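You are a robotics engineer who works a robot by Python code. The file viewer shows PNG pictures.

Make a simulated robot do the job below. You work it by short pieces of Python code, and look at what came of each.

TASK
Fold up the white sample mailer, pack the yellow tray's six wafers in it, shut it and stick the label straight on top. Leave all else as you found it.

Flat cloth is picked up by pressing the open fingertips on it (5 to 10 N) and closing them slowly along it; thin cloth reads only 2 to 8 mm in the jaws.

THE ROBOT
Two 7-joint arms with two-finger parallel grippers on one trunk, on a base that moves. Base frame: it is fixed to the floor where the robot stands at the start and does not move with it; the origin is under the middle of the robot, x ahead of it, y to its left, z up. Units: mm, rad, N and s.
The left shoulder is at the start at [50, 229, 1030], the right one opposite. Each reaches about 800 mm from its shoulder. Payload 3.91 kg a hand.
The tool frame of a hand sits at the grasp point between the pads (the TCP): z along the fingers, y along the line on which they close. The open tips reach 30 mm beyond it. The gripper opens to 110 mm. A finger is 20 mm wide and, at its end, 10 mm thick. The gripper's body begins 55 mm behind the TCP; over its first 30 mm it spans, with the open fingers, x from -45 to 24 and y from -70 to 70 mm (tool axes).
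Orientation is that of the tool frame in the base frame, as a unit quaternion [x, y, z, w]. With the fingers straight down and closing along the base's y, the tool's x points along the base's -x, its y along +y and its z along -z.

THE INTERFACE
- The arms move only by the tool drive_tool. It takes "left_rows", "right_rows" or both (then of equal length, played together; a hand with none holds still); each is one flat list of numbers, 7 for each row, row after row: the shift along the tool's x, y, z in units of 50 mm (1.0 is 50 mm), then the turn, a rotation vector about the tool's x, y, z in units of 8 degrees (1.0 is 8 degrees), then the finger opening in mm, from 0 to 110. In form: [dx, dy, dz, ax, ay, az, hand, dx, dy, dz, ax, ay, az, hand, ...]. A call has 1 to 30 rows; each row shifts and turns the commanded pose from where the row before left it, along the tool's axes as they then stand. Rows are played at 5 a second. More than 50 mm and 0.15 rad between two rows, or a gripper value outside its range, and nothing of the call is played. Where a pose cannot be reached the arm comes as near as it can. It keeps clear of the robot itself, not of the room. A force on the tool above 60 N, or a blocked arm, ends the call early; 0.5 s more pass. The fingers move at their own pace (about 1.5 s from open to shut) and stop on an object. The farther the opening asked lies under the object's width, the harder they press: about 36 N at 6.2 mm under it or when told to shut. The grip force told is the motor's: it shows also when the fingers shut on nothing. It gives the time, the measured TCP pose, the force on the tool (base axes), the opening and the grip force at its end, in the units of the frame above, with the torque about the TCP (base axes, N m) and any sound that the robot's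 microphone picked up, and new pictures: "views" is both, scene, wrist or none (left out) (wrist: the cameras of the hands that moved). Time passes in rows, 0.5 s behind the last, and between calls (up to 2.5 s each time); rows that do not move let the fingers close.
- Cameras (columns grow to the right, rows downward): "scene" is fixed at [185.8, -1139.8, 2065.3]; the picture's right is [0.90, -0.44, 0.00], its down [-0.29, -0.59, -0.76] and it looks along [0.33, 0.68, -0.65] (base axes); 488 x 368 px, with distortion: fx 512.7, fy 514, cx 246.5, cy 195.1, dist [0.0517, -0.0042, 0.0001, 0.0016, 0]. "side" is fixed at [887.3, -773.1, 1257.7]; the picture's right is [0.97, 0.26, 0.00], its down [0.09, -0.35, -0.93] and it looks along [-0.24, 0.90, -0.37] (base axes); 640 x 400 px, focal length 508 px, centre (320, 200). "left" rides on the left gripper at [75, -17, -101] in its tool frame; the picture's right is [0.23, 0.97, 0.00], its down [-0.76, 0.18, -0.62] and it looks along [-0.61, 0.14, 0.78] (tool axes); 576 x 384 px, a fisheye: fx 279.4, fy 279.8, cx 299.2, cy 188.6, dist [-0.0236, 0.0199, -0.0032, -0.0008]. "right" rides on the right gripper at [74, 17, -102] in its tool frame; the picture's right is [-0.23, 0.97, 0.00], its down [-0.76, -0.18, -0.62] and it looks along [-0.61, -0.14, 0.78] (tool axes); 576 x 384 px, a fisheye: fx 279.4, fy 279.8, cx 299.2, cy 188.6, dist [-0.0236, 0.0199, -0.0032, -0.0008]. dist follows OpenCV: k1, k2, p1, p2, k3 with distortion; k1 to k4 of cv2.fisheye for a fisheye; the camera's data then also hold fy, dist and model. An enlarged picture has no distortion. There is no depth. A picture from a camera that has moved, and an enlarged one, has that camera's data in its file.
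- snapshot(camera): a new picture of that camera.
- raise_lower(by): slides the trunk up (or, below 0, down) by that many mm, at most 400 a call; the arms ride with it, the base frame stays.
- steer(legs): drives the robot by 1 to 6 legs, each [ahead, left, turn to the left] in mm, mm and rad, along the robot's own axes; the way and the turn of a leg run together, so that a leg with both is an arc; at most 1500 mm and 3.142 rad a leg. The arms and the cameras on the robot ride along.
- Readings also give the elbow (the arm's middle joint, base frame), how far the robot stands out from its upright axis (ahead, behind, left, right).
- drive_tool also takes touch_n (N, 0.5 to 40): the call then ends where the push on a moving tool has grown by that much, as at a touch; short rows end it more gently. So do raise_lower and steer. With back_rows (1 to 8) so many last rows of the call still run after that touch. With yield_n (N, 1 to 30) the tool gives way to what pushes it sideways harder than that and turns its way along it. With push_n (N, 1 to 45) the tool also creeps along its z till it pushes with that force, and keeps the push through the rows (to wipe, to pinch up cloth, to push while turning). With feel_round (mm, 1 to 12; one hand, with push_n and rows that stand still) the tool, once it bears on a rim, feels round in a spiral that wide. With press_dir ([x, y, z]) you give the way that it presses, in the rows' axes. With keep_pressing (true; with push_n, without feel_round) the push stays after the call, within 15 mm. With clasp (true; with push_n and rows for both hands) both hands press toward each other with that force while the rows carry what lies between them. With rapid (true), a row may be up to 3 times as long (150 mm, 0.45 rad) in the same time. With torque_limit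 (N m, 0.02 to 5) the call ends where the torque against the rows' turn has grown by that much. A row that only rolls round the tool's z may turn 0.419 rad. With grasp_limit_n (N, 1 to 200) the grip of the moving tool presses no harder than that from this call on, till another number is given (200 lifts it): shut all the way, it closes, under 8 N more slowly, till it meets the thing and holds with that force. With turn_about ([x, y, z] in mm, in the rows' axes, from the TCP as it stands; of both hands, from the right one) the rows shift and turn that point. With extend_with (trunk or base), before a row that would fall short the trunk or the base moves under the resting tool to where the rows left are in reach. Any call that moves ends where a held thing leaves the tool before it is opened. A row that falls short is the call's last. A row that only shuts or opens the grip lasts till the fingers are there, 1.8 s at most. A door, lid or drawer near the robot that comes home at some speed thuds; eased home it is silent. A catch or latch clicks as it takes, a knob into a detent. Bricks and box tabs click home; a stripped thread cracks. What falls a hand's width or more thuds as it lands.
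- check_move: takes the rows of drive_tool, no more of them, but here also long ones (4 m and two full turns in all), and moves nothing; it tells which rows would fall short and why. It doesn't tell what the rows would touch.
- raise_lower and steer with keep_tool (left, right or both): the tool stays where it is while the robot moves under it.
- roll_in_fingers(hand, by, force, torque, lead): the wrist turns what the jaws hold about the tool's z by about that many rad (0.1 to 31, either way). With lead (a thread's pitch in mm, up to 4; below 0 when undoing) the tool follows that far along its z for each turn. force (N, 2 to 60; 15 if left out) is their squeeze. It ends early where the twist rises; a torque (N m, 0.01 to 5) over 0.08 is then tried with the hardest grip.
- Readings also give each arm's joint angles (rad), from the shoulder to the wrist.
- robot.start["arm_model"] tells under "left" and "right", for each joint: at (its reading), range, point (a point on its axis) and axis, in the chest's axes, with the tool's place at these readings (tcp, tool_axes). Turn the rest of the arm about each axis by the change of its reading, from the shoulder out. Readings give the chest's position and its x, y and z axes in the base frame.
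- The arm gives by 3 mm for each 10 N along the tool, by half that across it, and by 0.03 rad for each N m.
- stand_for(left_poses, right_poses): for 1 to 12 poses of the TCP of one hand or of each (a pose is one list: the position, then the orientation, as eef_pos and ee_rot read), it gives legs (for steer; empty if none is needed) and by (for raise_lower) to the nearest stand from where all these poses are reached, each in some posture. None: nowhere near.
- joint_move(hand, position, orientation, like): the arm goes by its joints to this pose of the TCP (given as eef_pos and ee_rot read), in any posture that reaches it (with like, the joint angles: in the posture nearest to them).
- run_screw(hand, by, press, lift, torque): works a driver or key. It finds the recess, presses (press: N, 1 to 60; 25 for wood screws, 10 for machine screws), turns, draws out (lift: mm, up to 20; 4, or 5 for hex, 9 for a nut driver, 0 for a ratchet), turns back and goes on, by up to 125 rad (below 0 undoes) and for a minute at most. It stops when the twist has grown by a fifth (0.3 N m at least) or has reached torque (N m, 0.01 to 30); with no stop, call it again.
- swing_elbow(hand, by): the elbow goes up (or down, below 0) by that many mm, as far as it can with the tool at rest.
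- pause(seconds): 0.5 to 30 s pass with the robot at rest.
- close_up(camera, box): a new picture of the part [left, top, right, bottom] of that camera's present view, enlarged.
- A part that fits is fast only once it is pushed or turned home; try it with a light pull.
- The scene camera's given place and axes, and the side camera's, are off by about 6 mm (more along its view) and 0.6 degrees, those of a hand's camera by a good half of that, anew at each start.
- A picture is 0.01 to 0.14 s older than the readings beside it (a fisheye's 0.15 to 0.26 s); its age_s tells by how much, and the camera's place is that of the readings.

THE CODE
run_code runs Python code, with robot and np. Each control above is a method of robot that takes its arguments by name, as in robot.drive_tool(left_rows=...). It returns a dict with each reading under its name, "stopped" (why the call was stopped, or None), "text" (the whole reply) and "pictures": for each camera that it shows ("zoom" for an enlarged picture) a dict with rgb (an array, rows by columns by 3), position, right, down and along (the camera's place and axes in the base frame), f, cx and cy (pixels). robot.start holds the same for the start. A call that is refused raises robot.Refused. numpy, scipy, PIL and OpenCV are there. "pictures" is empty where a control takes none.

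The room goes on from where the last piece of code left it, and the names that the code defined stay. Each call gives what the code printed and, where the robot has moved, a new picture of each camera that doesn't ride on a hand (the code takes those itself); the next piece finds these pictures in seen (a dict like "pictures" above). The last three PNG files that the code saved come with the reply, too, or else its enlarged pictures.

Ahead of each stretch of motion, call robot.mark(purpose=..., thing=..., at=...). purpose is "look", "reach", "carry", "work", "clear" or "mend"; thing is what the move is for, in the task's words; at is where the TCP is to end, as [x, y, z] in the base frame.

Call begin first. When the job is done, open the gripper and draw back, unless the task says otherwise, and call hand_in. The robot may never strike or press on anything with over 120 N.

Request:
begin()

```text
The code runs in /workdir/runs/start0.
time_s: 0.0
left_eef_pos: [452.9, 126.3, 1058.2]
left_ee_rot: [-0.001, 1.0, 0.0, 0.0]
left_contact_force: [0.4, -0.3, 0.7]
left_torque: [0.01, -0.03, 0.0]
left_grip_width: 110.2
left_finger_force: 0.1
left_joint angles: [1.913, 0.511, -1.351, 1.524, -1.271, 1.96, -2.037]
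left_elbow: [311.8, 364.4, 1126.7]
right_eef_pos: [361.1, -207.5, 1036.0]
right_ee_rot: [-0.001, 1.0, 0.001, -0.001]
right_contact_force: [0.0, -0.9, 0.0]
right_torque: [0.0, -0.01, -0.02]
right_grip_width: 110.1
right_finger_force: 0.0
right_joint angles: [1.827, 0.873, -1.197, 1.981, -1.159, 2.011, -1.909]
right_elbow: [256.1, -452.4, 1090.4]
trunk travel left (down, up): [-250.0, 253.0]
robot x, y, heading: [0.1, 0.6, -0.0]
stands out: [499.0, 295.0, 432.0, 522.0]
chest position: [0.6, -0.6, 1029.3]
chest axes: [[1.0, 0.0, 0.0], [0.0, 1.0, 0.0], [0.0, 0.0, 1.0]]
at 0 s; pictures: scene, side
```

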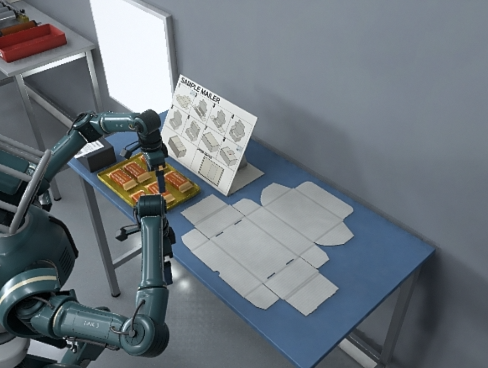

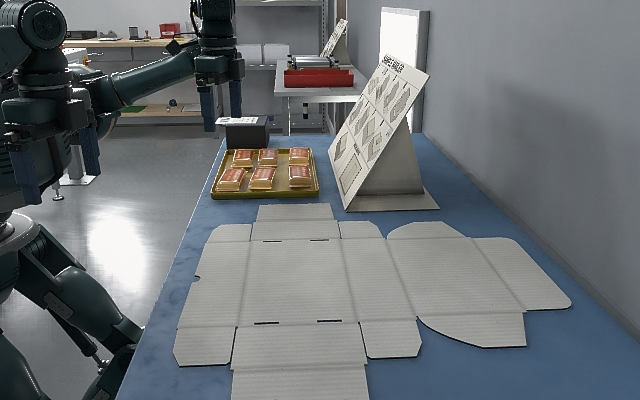

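```python
from PIL import Image
import cv2
print(robot.start.keys())
print({k:v for k,v in robot.start['pictures']['scene'].items() if k!='rgb'})
print({k:v for k,v in robot.start['pictures']['side'].items() if k!='rgb'})
print(robot.start['arm_model'])
r=robot.close_up(camera='scene',box=[155,65,270,200]); Image.fromarray(r['pictures']['zoom']['rgb']).save('a.png')
print(r['text'])
r=robot.close_up(camera='scene',box=[170,170,370,320]); Image.fromarray(r['pictures']['zoom']['rgb']).save('b.png')
r=robot.close_up(camera='scene',box=[60,125,210,225]); Image.fromarray(r['pictures']['zoom']['rgb']).save('c.png')
print({k:(v if k!='rgb' else v.shape) for k,v in r['pictures']['zoom'].items()})
```

```text
dict_keys(['stopped', 'text', 'time_s', 'left_eef_pos', 'left_ee_rot', 'left_contact_force', 'left_torque', 'left_grip_width', 'left_finger_force', 'left_joint angles', 'left_elbow', 'right_eef_pos', 'right_ee_rot', 'right_contact_force', 'right_torque', 'right_grip_width', 'right_finger_force', 'right_joint angles', 'right_elbow', 'trunk travel left (down, up)', 'robot x, y, heading', 'stands out', 'chest position', 'chest axes', 'pictures', 'arm_model'])
{'position': array([  185.8, -1139.8,  2065.3]), 'right': array([ 0.8988, -0.4385,  0.    ]), 'down': array([-0.287 , -0.5882, -0.7561]), 'along': array([ 0.3315,  0.6795, -0.6545]), 'f': 512.7, 'cx': 246.5, 'cy': 195.1, 'fy': 514.0, 'dist': array([ 0.0517, -0.0042,  0.0001,  0.0016,  0.    ]), 'model': 'radial', 'age_s': 0.023}
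{'position': array([ 887.3, -773.1, 1257.7]), 'right': array([0.9664, 0.2572, 0.    ]), 'down': array([ 0.0943, -0.3545, -0.9303]), 'along': array([-0.2392,  0.899 , -0.3668]), 'f': 508.4, 'cx': 320.0, 'cy': 200.0, 'age_s': 0.02}
{'left': {'at': [1.91218, 0.51225, -1.35054, 1.52332, -1.27008, 1.96, -2.03628], 'range': [[-1.15192, 2.96706], [-0.40143, 2.56563], [-2.56563, 2.56563], [0.03491, 2.51327], [-2.86234, 2.86234], [-2.00713, 2.00713], [-3.00197, 3.00197]], 'point': [[50.0, 164.6, 0.0], [50.0, 229.0, 0.0], [126.4, 274.6, 27.1], [312.2, 363.9, 97.8], [368.2, 295.2, 139.7], [453.1, 126.6, 217.1], [453.1, 126.6, 162.1]], 'axis': [[0.0, -1.0, 0.0], [-0.3347, 0.0, 0.9423], [-0.8214, -0.4901, -0.2918], [0.4275, -0.1904, -0.8837], [-0.4161, 0.8264, -0.3794], [0.8932, 0.4497, 0.0], [0.0, -0.0001, 1.0]], 'slides': [False, False, False, False, False, False, False], 'tcp': [453.1, 126.6, 27.1], 'tool_axes': [[-1.0, -0.0009, 0.0], [-0.0009, 1.0, 0.0001], [0.0, 0.0001, -1.0]]}, 'right': {'at': [1.82736, 0.87266, -1.19677, 1.98025, -1.1589, 2.00992, -1.90887], 'range': [[-1.15192, 2.96706], [-0.40143, 2.56563], [-2.56563, 2.56563], [0.03491, 2.51327], [-2.86234, 2.86234], [-2.00713, 2.00713], [-3.00197, 3.00197]], 'point': [[50.0, -164.6, 0.0], [50.0, -229.0, 0.0], [107.8, -300.2, 15.2], [254.7, -454.5, 61.2], [299.7, -381.8, 109.3], [360.9, -207.7, 196.0], [360.9, -207.7, 141.0]], 'axis': [[0.0, -1.0, 0.0], [0.2537, 0.0, -0.9673], [0.6217, -0.7661, 0.163], [-0.5069, -0.2348, 0.8294], [0.3003, 0.8538, 0.4252], [-0.9434, 0.3317, 0.0], [0.0, 0.0, -1.0]], 'slides': [False, False, False, False, False, False, False], 'tcp': [360.9, -207.7, 6.0], 'tool_axes': [[-1.0, 0.0001, 0.0], [0.0001, 1.0, 0.0], [0.0, 0.0, -1.0]]}}
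2.78 times; it has an f, cx and cy of its own
{'position': array([  185.8, -1139.8,  2065.3]), 'right': array([ 0.8988, -0.4385,  0.    ]), 'down': array([-0.287 , -0.5882, -0.7561]), 'along': array([ 0.3315,  0.6795, -0.6545]), 'f': 1678.4, 'cx': 607.3, 'cy': 251.7, 'age_s': 0.023, 'rgb': (372, 488, 3)}
at 0 s; pictures: a.png, b.png, c.png
```

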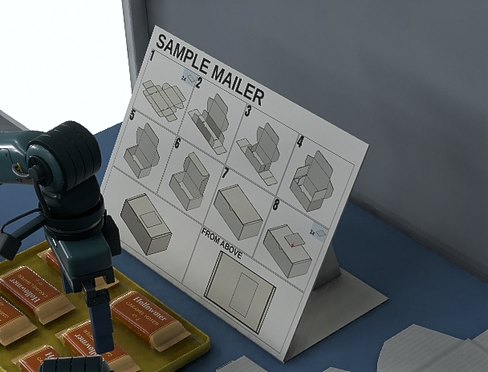

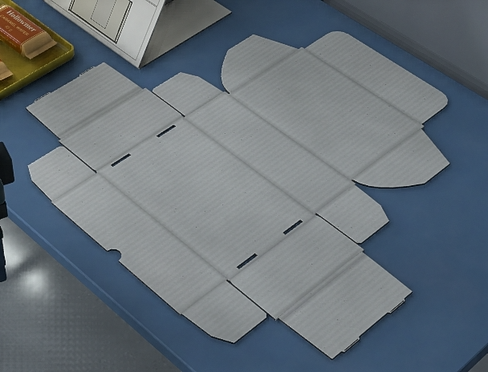

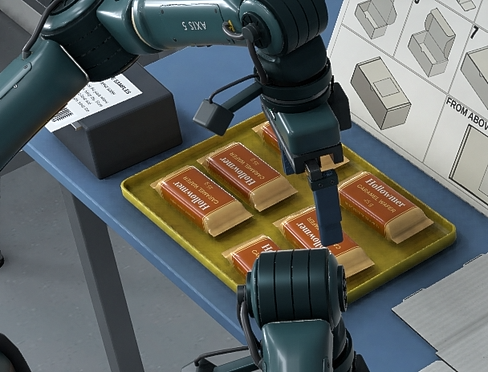

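```python
def zoom(cam,box,name=None):
    r=robot.close_up(camera=cam,box=box)
    p=r['pictures']['zoom']
    if name: Image.fromarray(p['rgb']).save(name)
    return p
def up(p,s=2): 
    return cv2.resize(p['rgb'],None,fx=s,fy=s,interpolation=cv2.INTER_CUBIC)
ps=[zoom('scene',b) for b in ([165,85,220,130],[200,100,255,145],[165,110,220,155],[195,125,250,170])]
print([p['rgb'].shape for p in ps])
h=min(p['rgb'].shape[0] for p in ps); w=min(p['rgb'].shape[1] for p in ps)
im=np.vstack([np.hstack([ps[0]['rgb'][:h,:w],ps[1]['rgb'][:h,:w]]),np.hstack([ps[2]['rgb'][:h,:w],ps[3]['rgb'][:h,:w]])])
Image.fromarray(cv2.resize(im,None,fx=1.5,fy=1.5,interpolation=cv2.INTER_CUBIC)).save('a.png')
L0=robot.snapshot(camera='left')['pictures']['left']; R0=robot.snapshot(camera='right')['pictures']['right']
Image.fromarray(up(L0)).save('b.png'); Image.fromarray(up(R0)).save('c.png')
print({k:v for k,v in L0.items() if k!='rgb'})
```

```text
[(372, 488, 3), (372, 488, 3), (372, 488, 3), (372, 488, 3)]
{'position': array([ 379.7,  108.2, 1158.9]), 'right': array([-0.2282,  0.9736,  0.0016]), 'down': array([0.7612, 0.1774, 0.6237]), 'along': array([ 0.607 ,  0.1435, -0.7816]), 'f': 279.4, 'cx': 299.2, 'cy': 188.6, 'fy': 279.8, 'dist': array([-0.0236,  0.0199, -0.0032, -0.0008]), 'model': 'fisheye', 'age_s': 0.199}
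at 0 s; pictures: a.png, b.png, c.png
```

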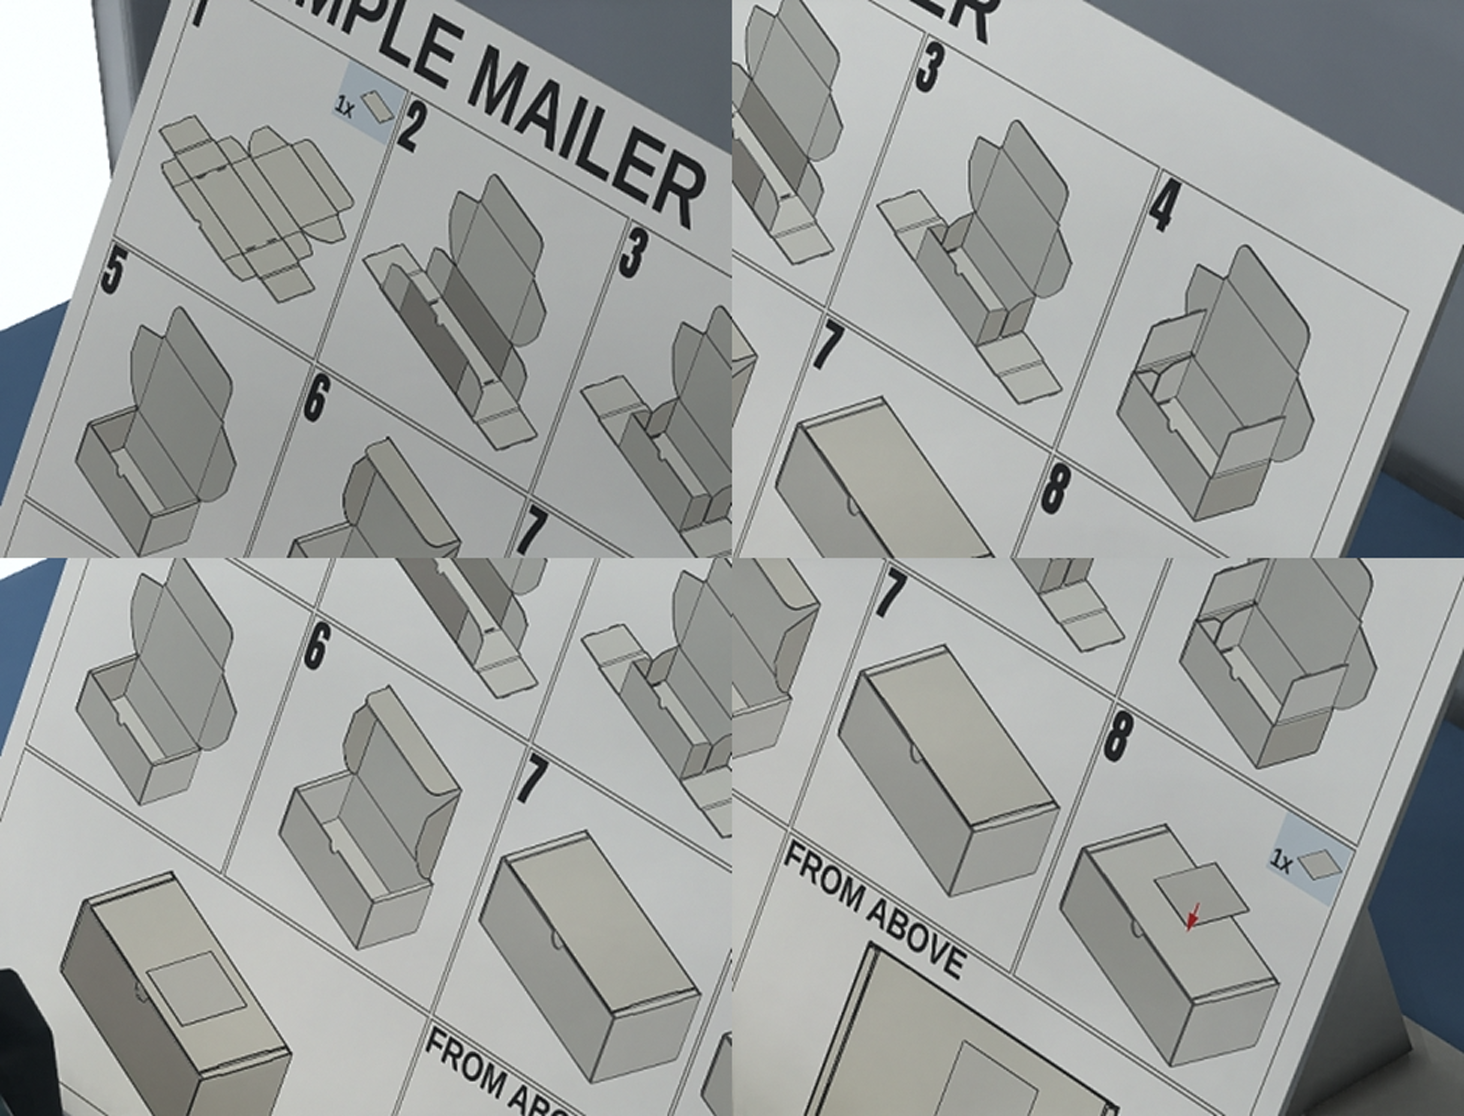

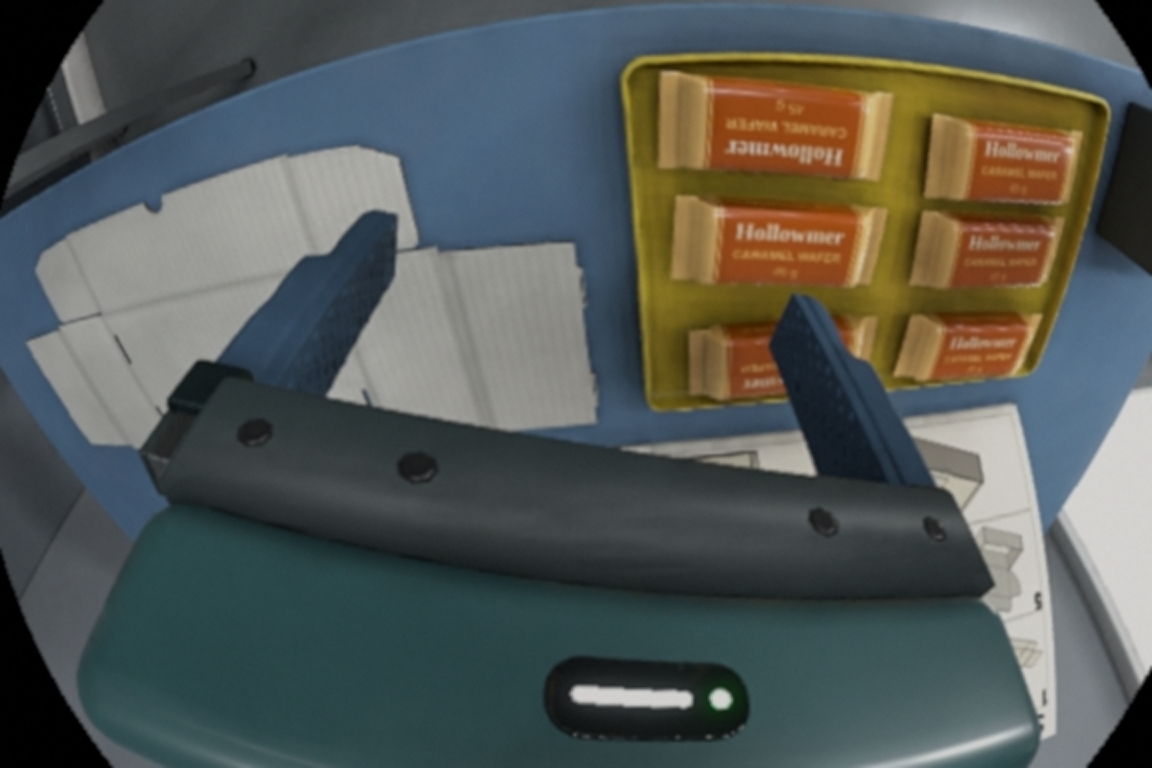

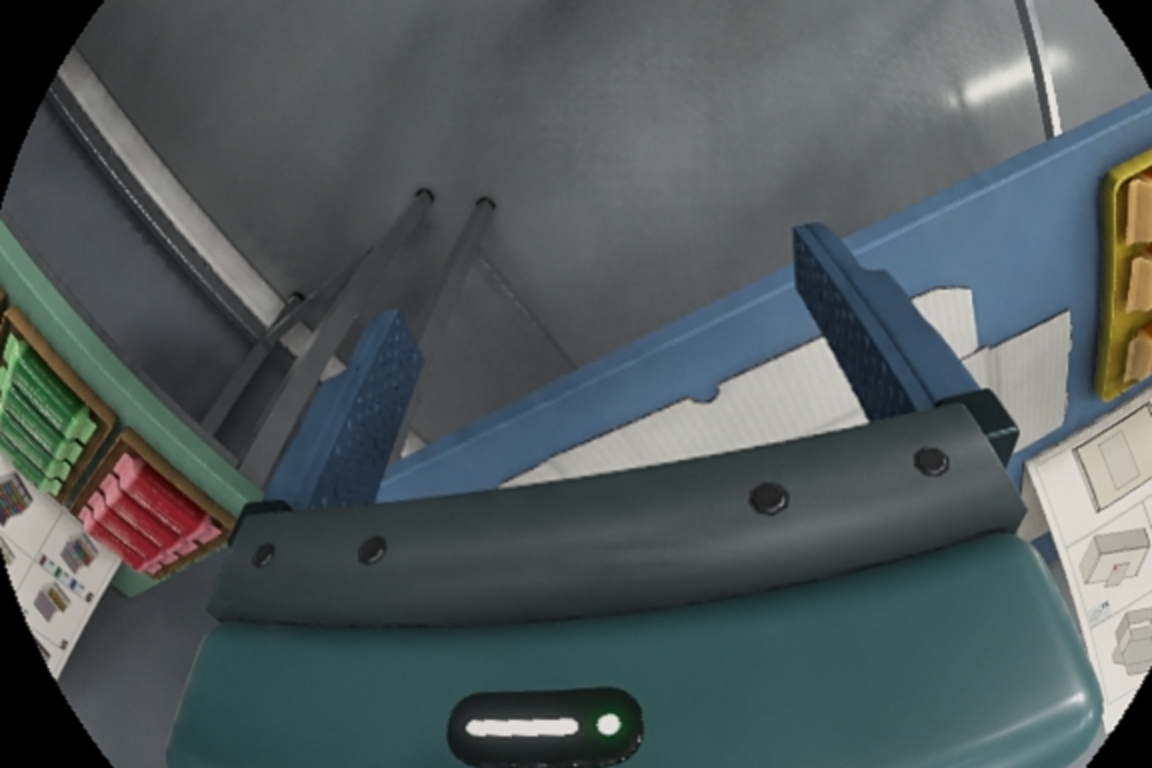

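```python
from scipy.spatial.transform import Rotation as Rot
np.set_printoptions(precision=1,suppress=True,linewidth=160)
def camR(p): return np.array([p['right'],p['down'],p['along']],float)
def ray(p,uv):
    uv=np.array(uv,float).reshape(-1,1,2)
    K=np.array([[p['f'],0,p['cx']],[0,p.get('fy',p['f']),p['cy']],[0,0,1.]])
    m=p.get('model')
    if m=='fisheye': n=cv2.fisheye.undistortPoints(uv,K,np.array(p['dist'],float)).reshape(-1,2)
    elif m=='radial': n=cv2.undistortPoints(uv,K,np.array(p['dist'],float)).reshape(-1,2)
    else: n=(uv.reshape(-1,2)-K[:2,2])/[K[0,0],K[1,1]]
    d=np.c_[n,np.ones(len(n))]@camR(p)
    return d/np.linalg.norm(d,axis=1)[:,None]
def proj(p,X):
    X=np.array(X,float).reshape(-1,3)
    c=(X-p['position'])@camR(p).T
    fx,fy=p['f'],p.get('fy',p['f'])
    m=p.get('model')
    if m=='fisheye':
        r=np.hypot(c[:,0],c[:,1]); th=np.arctan2(r,c[:,2]); k=p['dist']
        td=th*(1+k[0]*th**2+k[1]*th**4+k[2]*th**6+k[3]*th**8)
        n=c[:,:2]/np.maximum(r,1e-9)[:,None]*td[:,None]
    else:
        n=c[:,:2]/c[:,2:]
        if m=='radial':
            k1,k2,p1,p2,k3=p['dist']; x,y=n.T; r2=x*x+y*y; s=1+k1*r2+k2*r2**2+k3*r2**3
            n=np.c_[x*s+2*p1*x*y+p2*(r2+2*x*x),y*s+p1*(r2+2*y*y)+2*p2*x*y]
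    return n*[fx,fy]+[p['cx'],p['cy']]
def onz(p,uv,z):
    d=ray(p,uv); t=(z-p['position'][2])/d[:,2]
    return p['position']+d*t[:,None]
def tri(obs):
    A=np.zeros((3,3));b=np.zeros(3);L=[]
    for p,uv in obs:
        d=ray(p,uv)[0];M=np.eye(3)-np.outer(d,d);A+=M;b+=M@p['position'];L.append((M,p['position']))
    X=np.linalg.solve(A,b)
    return X,[round(float(np.linalg.norm(M@(X-o))),1) for M,o in L]
S0=robot.start['pictures']['scene']; D0=robot.start['pictures']['side']
zs=zoom('scene',[175,175,360,320]); zd=zoom('side',[160,190,580,400])
Image.fromarray(up(zs,3)).save('a.png');Image.fromarray(up(zd,2.4)).save('b.png')
print(zs['rgb'].shape,zd['rgb'].shape)
zt=zoom('side',[195,100,345,210]);Image.fromarray(up(zt,2)).save('c.png')
```

```text
(372, 488, 3) (400, 640, 3)
at 0 s; pictures: a.png, b.png, c.png
```

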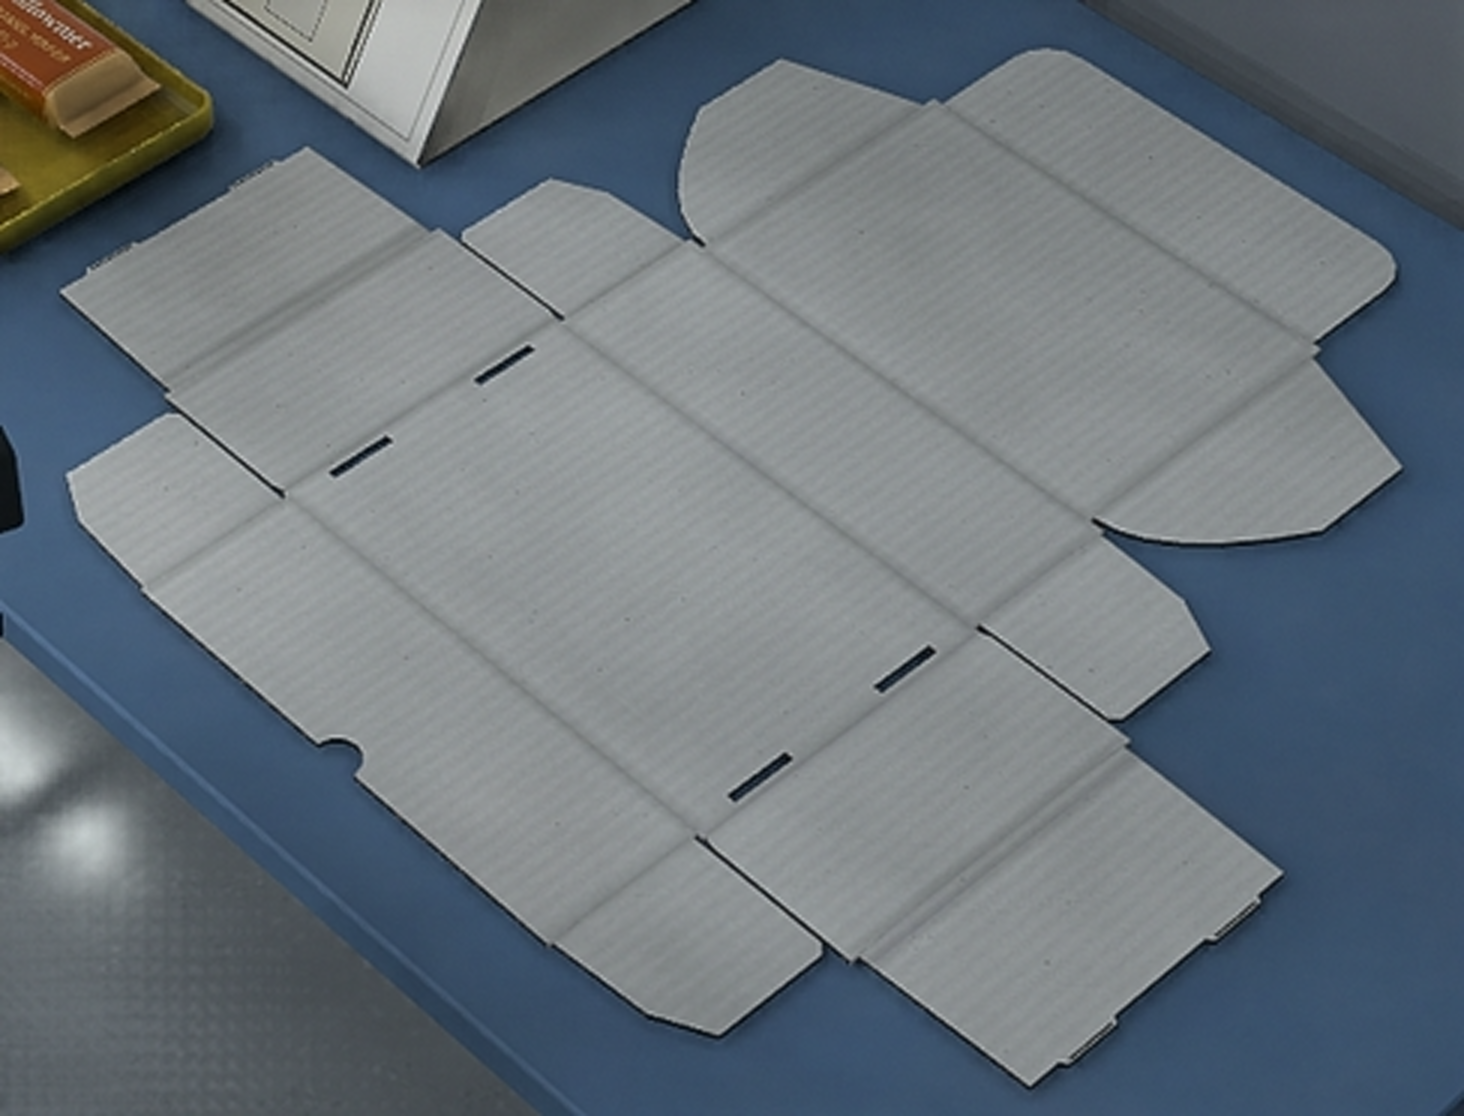

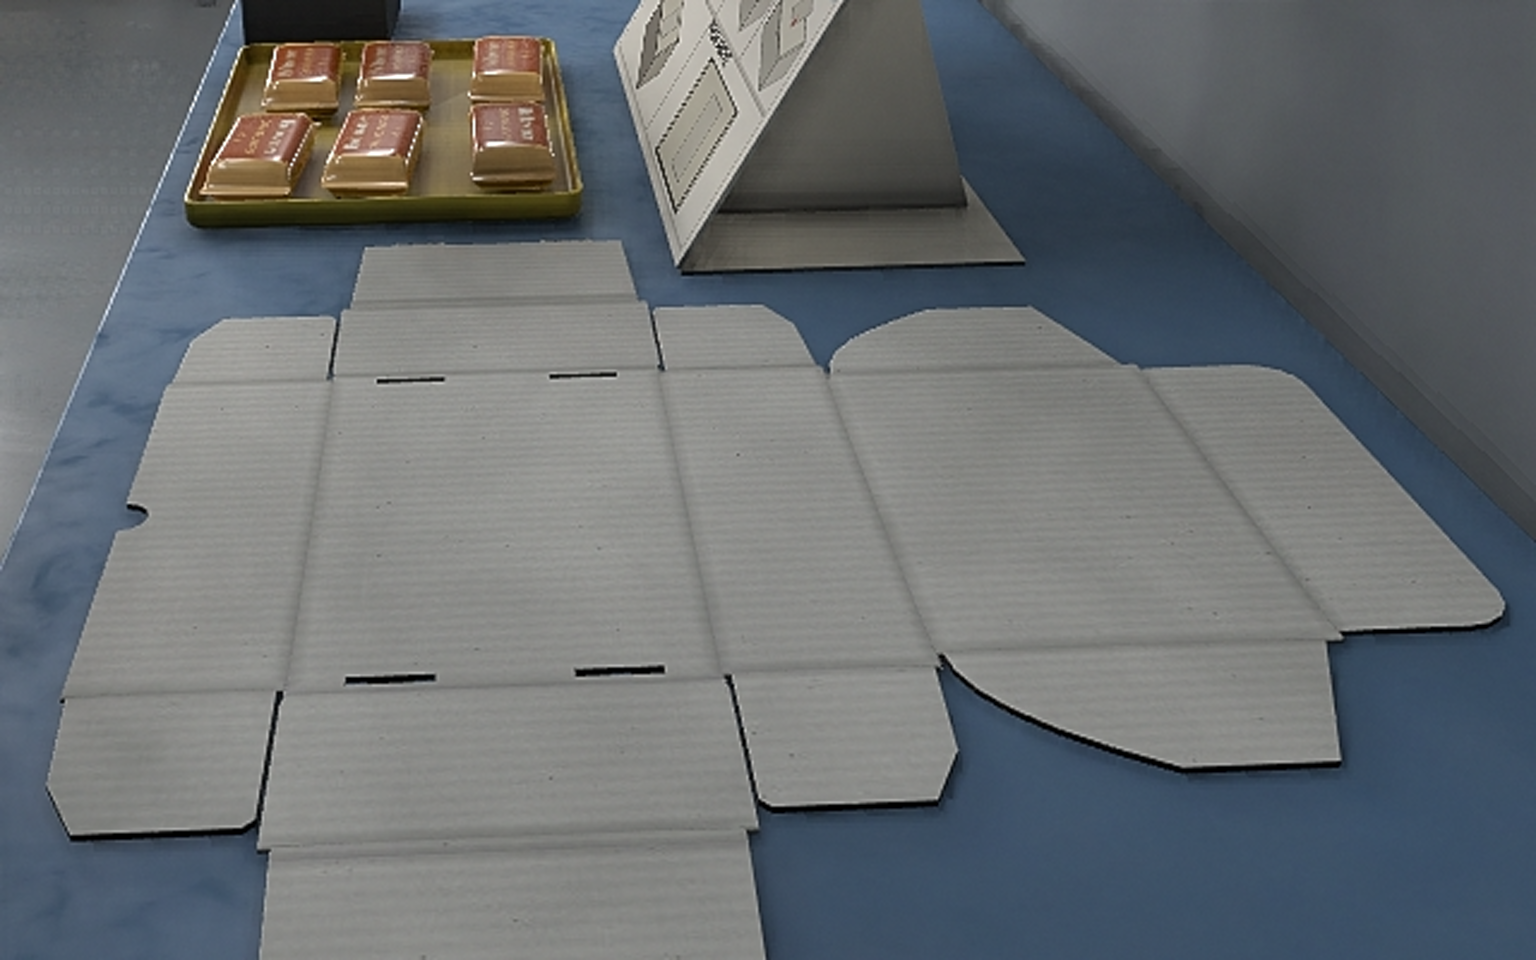

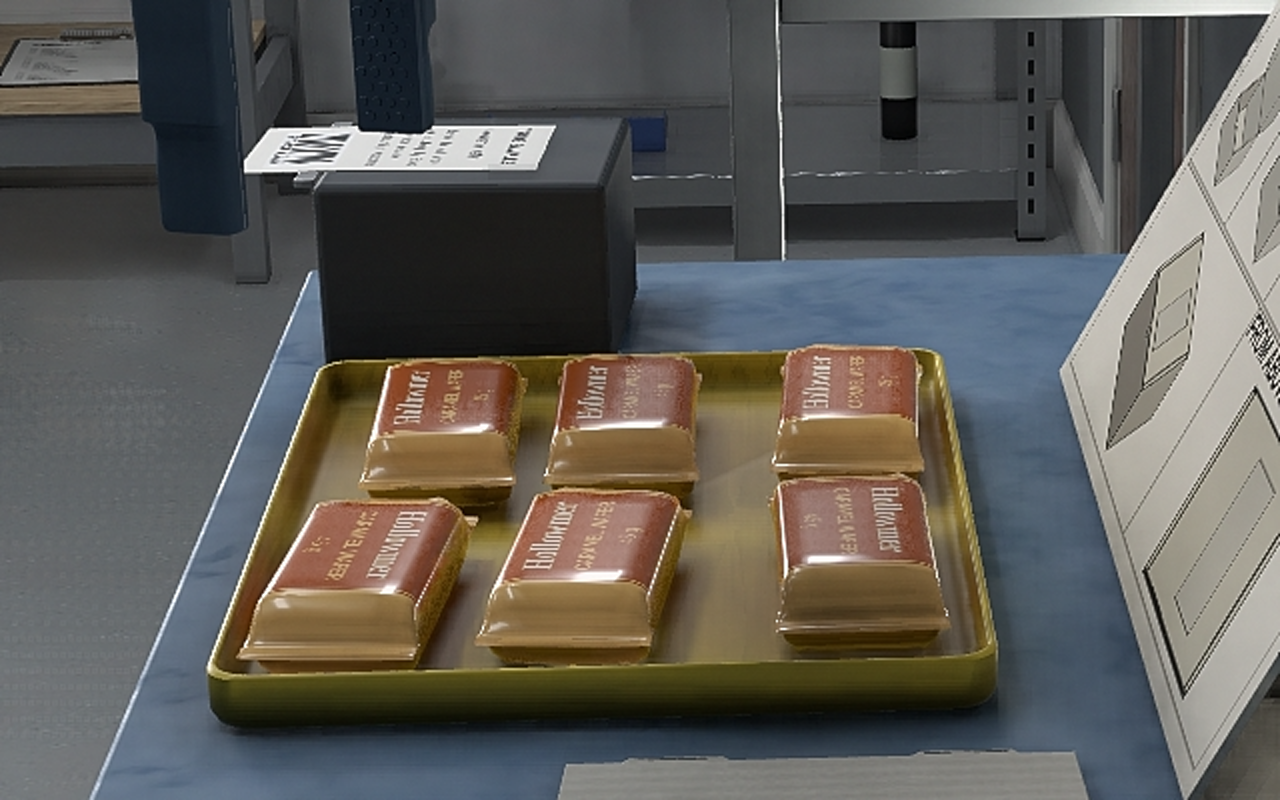

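```python
def px(uv,s): return (np.array(uv,float)+0.5)/s-0.5
pts={
'slotLF':((361,457),(411,380),None),
'slotLB':((504,364),(583,375),None),
'slotRF':((760,777),(390,679),None),
'slotRB':((905,669),(620,670),None),
'baseLF':((284,494),(331,378),None),
'baseLB':((564,318),(662,370),None),
'baseRF':((699,836),(280,690),None),
'baseRB':((980,627),(727,675),None),
'inLF':((61,291),(364,247),(575,242)),
'inLB':((307,147),(621,240),(597,422)),
'notchL':((320,742),(128,505),(162,196)),
'notchR':((356,775),(117,531),(143,205)),
'lidflapR':((1402,467),(1340,761),None),
'lidflapL':((781,59),(1031,306),None),
'earRF':((719,1033),(71,835),None),
'earLF':((67,474),(222,319),(399,156)),
'earRB':((1210,649),(939,799),None),
'topR_B':((1130,741),(758,828),None),
'topR_F':((852,962),(258,849),None),
}
for k,(a,b,c) in pts.items():
    o=[(zs,px(a,3)),(zd,px(b,2.4))]
    print(k,*tri(o),end='  ')
    if c: print(*tri(o+[(L0,px(c,2))]),*tri([o[1],(L0,px(c,2))]))
    else: print()
```

```text
slotLF [616.7 -55.  886.6] [4.5, 4.5]  
slotLB [692.4 -33.1 888.7] [5.0, 5.0]  
slotRF [ 687.4 -276.5  885.7] [1.7, 1.7]  
slotRB [ 762.8 -255.6  889.1] [2.0, 2.0]  
baseLF [579.9 -60.1 885.6] [4.7, 4.7]  
baseLB [726.7 -20.2 889.9] [5.5, 5.5]  
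baseRF [ 653.5 -291.3  885.1] [1.6, 1.6]  
baseRB [ 799.1 -251.4  891.2] [2.5, 2.5]  
inLF [538.3  91.7 887.9] [6.4, 6.4]  [528.8 121.8 866.8] [20.1, 7.5, 14.8] [516.6 127.4 865. ] [2.6, 2.6]
inLB [670.7 131.  890.2] [6.4, 6.4]  [666.4 167.6 864.3] [19.9, 10.3, 13.9] [653.4 172.5 864.2] [3.9, 3.9]
notchL [ 542.5 -185.7  882.6] [3.4, 3.4]  [ 534.9 -168.3  864.9] [14.5, 6.0, 11.4] [ 524.3 -161.4  863. ] [1.0, 1.0]
notchR [ 548.6 -206.8  883.2] [2.8, 2.8]  [ 541.8 -189.5  865.2] [13.6, 6.7, 10.5] [ 531.4 -182.1  863.6] [0.0, 0.0]
lidflapR [ 991.8 -260.1  901.7] [4.1, 4.1]  
lidflapL [888.3  86.7 895.3] [7.1, 7.1]  
earRF [ 620.  -372.1  881.7] [0.9, 0.9]  
earLF [503.1 -11.  885.6] [5.5, 5.5]  [493.3  13.4 866.6] [18.1, 6.7, 13.5] [481.8  19.1 864.8] [1.6, 1.6]
earRB [ 873.3 -303.   894.5] [1.8, 1.8]  
topR_B [ 822.1 -326.7  891.2] [1.3, 1.3]  
topR_F [ 678.3 -366.1  883.5] [0.4, 0.4]
at 0 s; pictures: none, as the robot has not moved
```

```python
st=robot.start
def pose(r,h): return np.array(r[h+'_eef_pos'],float),Rot.from_quat(r[h+'_ee_rot'])
def tipcorners(r,h):
    p,R=pose(r,h); w=r[h+'_grip_width']/2
    return {(sx,sy,o):p+R.apply([10*sx,sy*(w+10*o),30]) for sx in(-1,1) for sy in(-1,1) for o in (0,1)}
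def draw(p,X,s,im=None,col=(255,0,0),lab=None):
    if im is None: im=up(p,s).copy()
    for i,uv in enumerate(proj(p,X)):
        u,v=((uv+0.5)*s-0.5)
        if abs(u)<1e4 and abs(v)<1e4:
            cv2.circle(im,(int(round(u)),int(round(v))),2,col,-1)
            if lab is not None: cv2.putText(im,str(lab[i]),(int(u)+3,int(v)-3),0,0.4,col,1)
    return im
z1=zoom('side',[190,70,270,140]); z2=zoom('side',[0,110,130,215]); z3=zoom('scene',[130,150,200,205])
tl=tipcorners(st,'left'); tr=tipcorners(st,'right')
Image.fromarray(draw(z1,list(tl.values()),2)).save('a.png')
Image.fromarray(draw(z2,list(tr.values()),2)).save('b.png')
Image.fromarray(draw(z3,list(tl.values()),2)).save('c.png')
for z,t in((z1,tl),(z2,tr),(z3,tl)):
    print({k:tuple(np.round((proj(z,v)[0]+.5)*2-.5)) for k,v in t.items()})
```

```text
{(-1, -1, 0): (np.float64(483.0), np.float64(713.0)), (-1, -1, 1): (np.float64(456.0), np.float64(727.0)), (-1, 1, 0): (np.float64(752.0), np.float64(568.0)), (-1, 1, 1): (np.float64(774.0), np.float64(557.0)), (1, -1, 0): (np.float64(371.0), np.float64(705.0)), (1, -1, 1): (np.float64(342.0), np.float64(719.0)), (1, 1, 0): (np.float64(649.0), np.float64(562.0)), (1, 1, 1): (np.float64(672.0), np.float64(551.0))}
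{(-1, -1, 0): (np.float64(330.0), np.float64(713.0)), (-1, -1, 1): (np.float64(286.0), np.float64(734.0)), (-1, 1, 0): (np.float64(740.0), np.float64(513.0)), (-1, 1, 1): (np.float64(772.0), np.float64(497.0)), (1, -1, 0): (np.float64(234.0), np.float64(702.0)), (1, -1, 1): (np.float64(190.0), np.float64(722.0)), (1, 1, 0): (np.float64(654.0), np.float64(504.0)), (1, 1, 1): (np.float64(687.0), np.float64(489.0))}
{(-1, -1, 0): (np.float64(362.0), np.float64(577.0)), (-1, -1, 1): (np.float64(376.0), np.float64(603.0)), (-1, 1, 0): (np.float64(215.0), np.float64(309.0)), (-1, 1, 1): (np.float64(202.0), np.float64(286.0)), (1, -1, 0): (np.float64(278.0), np.float64(602.0)), (1, -1, 1): (np.float64(292.0), np.float64(628.0)), (1, 1, 0): (np.float64(134.0), np.float64(332.0)), (1, 1, 1): (np.float64(122.0), np.float64(308.0))}
at 0 s; pictures: a.png, b.png, c.png
```

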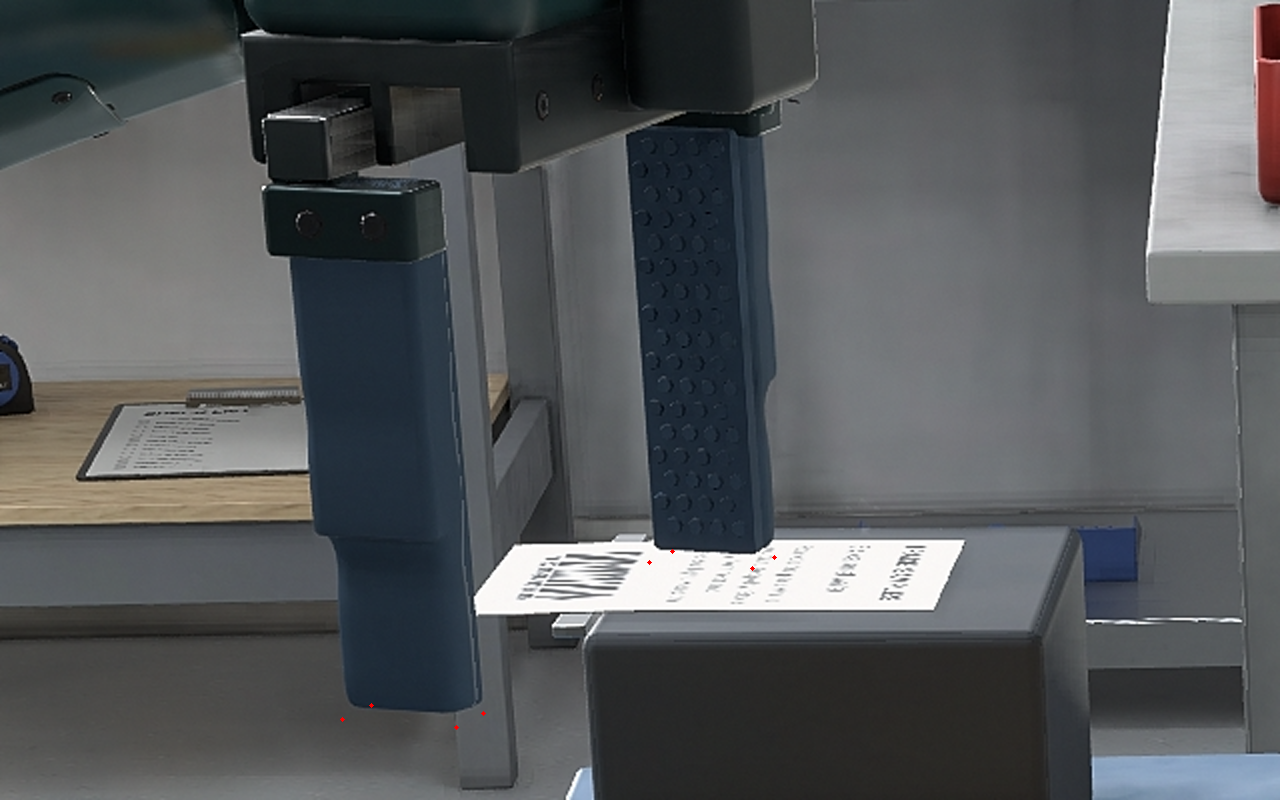

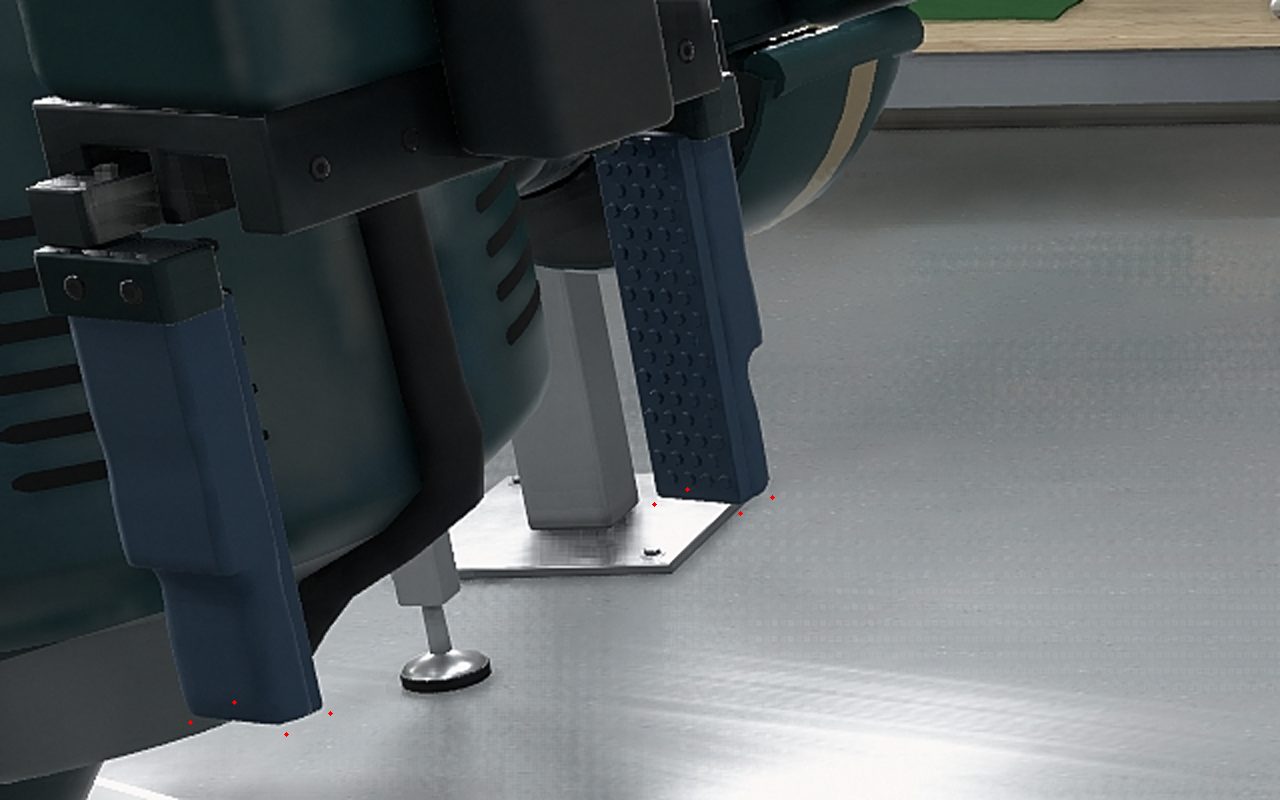

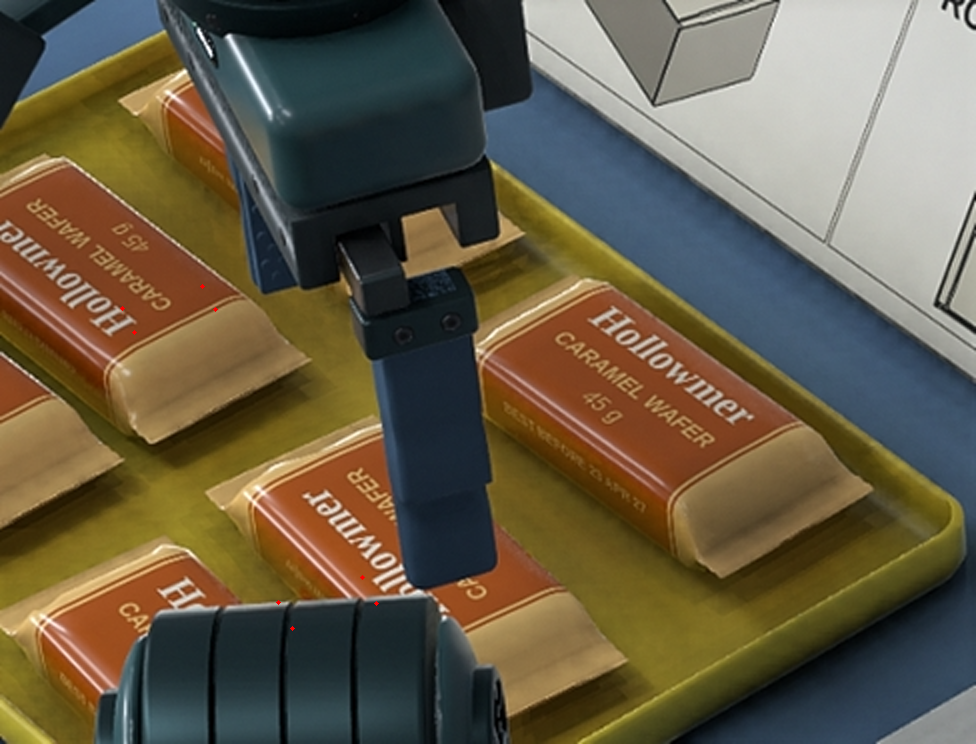

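```python
zl1=zoom('left',[20,50,320,240]); zr1=zoom('right',[230,110,560,280]); zl2=zoom('left',[290,10,570,220])
Image.fromarray(draw(zl1,list(tl.values()),2.5)).save('a.png')
Image.fromarray(draw(zr1,list(tr.values()),2.5)).save('b.png')
Image.fromarray(draw(zl2,list(tl.values()),2.5)).save('c.png')
for z,t in((zl1,tl),(zr1,tr),(zl2,tl)):
    print({k:v for k,v in z.items() if k!='rgb'})
    print({k:tuple(int(a) for a in np.round((proj(z,v)[0]+.5)*2.5-.5)) for k,v in t.items()})
```

```text
{'position': array([ 379.7,  108.2, 1158.9]), 'right': array([-0.2,  1. ,  0. ]), 'down': array([0.8, 0.2, 0.6]), 'along': array([ 0.6,  0.1, -0.8]), 'f': 236.0, 'cx': 505.8, 'cy': 505.8, 'age_s': 0.199}
{(-1, -1, 0): (1044, 1167), (-1, -1, 1): (1003, 1158), (-1, 1, 0): (1454, 1246), (-1, 1, 1): (1487, 1253), (1, -1, 0): (1044, 1091), (1, -1, 1): (999, 1082), (1, 1, 0): (1487, 1185), (1, 1, 1): (1522, 1193)}
{'position': array([ 287.8, -191.7, 1137.4]), 'right': array([0.2, 1. , 0. ]), 'down': array([ 0.8, -0.2,  0.6]), 'along': array([ 0.6, -0.1, -0.8]), 'f': 334.5, 'cx': 87.9, 'cy': 274.6, 'age_s': 0.21}
{(-1, -1, 0): (-36, 656), (-1, -1, 1): (-83, 666), (-1, 1, 0): (544, 542), (-1, 1, 1): (603, 530), (1, -1, 0): (-82, 570), (1, -1, 1): (-132, 581), (1, 1, 0): (545, 435), (1, 1, 1): (609, 421)}
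{'position': array([ 379.7,  108.2, 1158.9]), 'right': array([-0.2,  1. ,  0. ]), 'down': array([0.8, 0.2, 0.6]), 'along': array([ 0.6,  0.1, -0.8]), 'f': 248.6, 'cx': 42.7, 'cy': 532.9, 'age_s': 0.199}
{(-1, -1, 0): (-125, 1229), (-1, -1, 1): (-169, 1221), (-1, 1, 0): (306, 1313), (-1, 1, 1): (341, 1320), (1, -1, 0): (-125, 1150), (1, -1, 1): (-173, 1140), (1, 1, 0): (341, 1249), (1, 1, 1): (378, 1257)}
at 0 s; pictures: a.png, b.png, c.png
```

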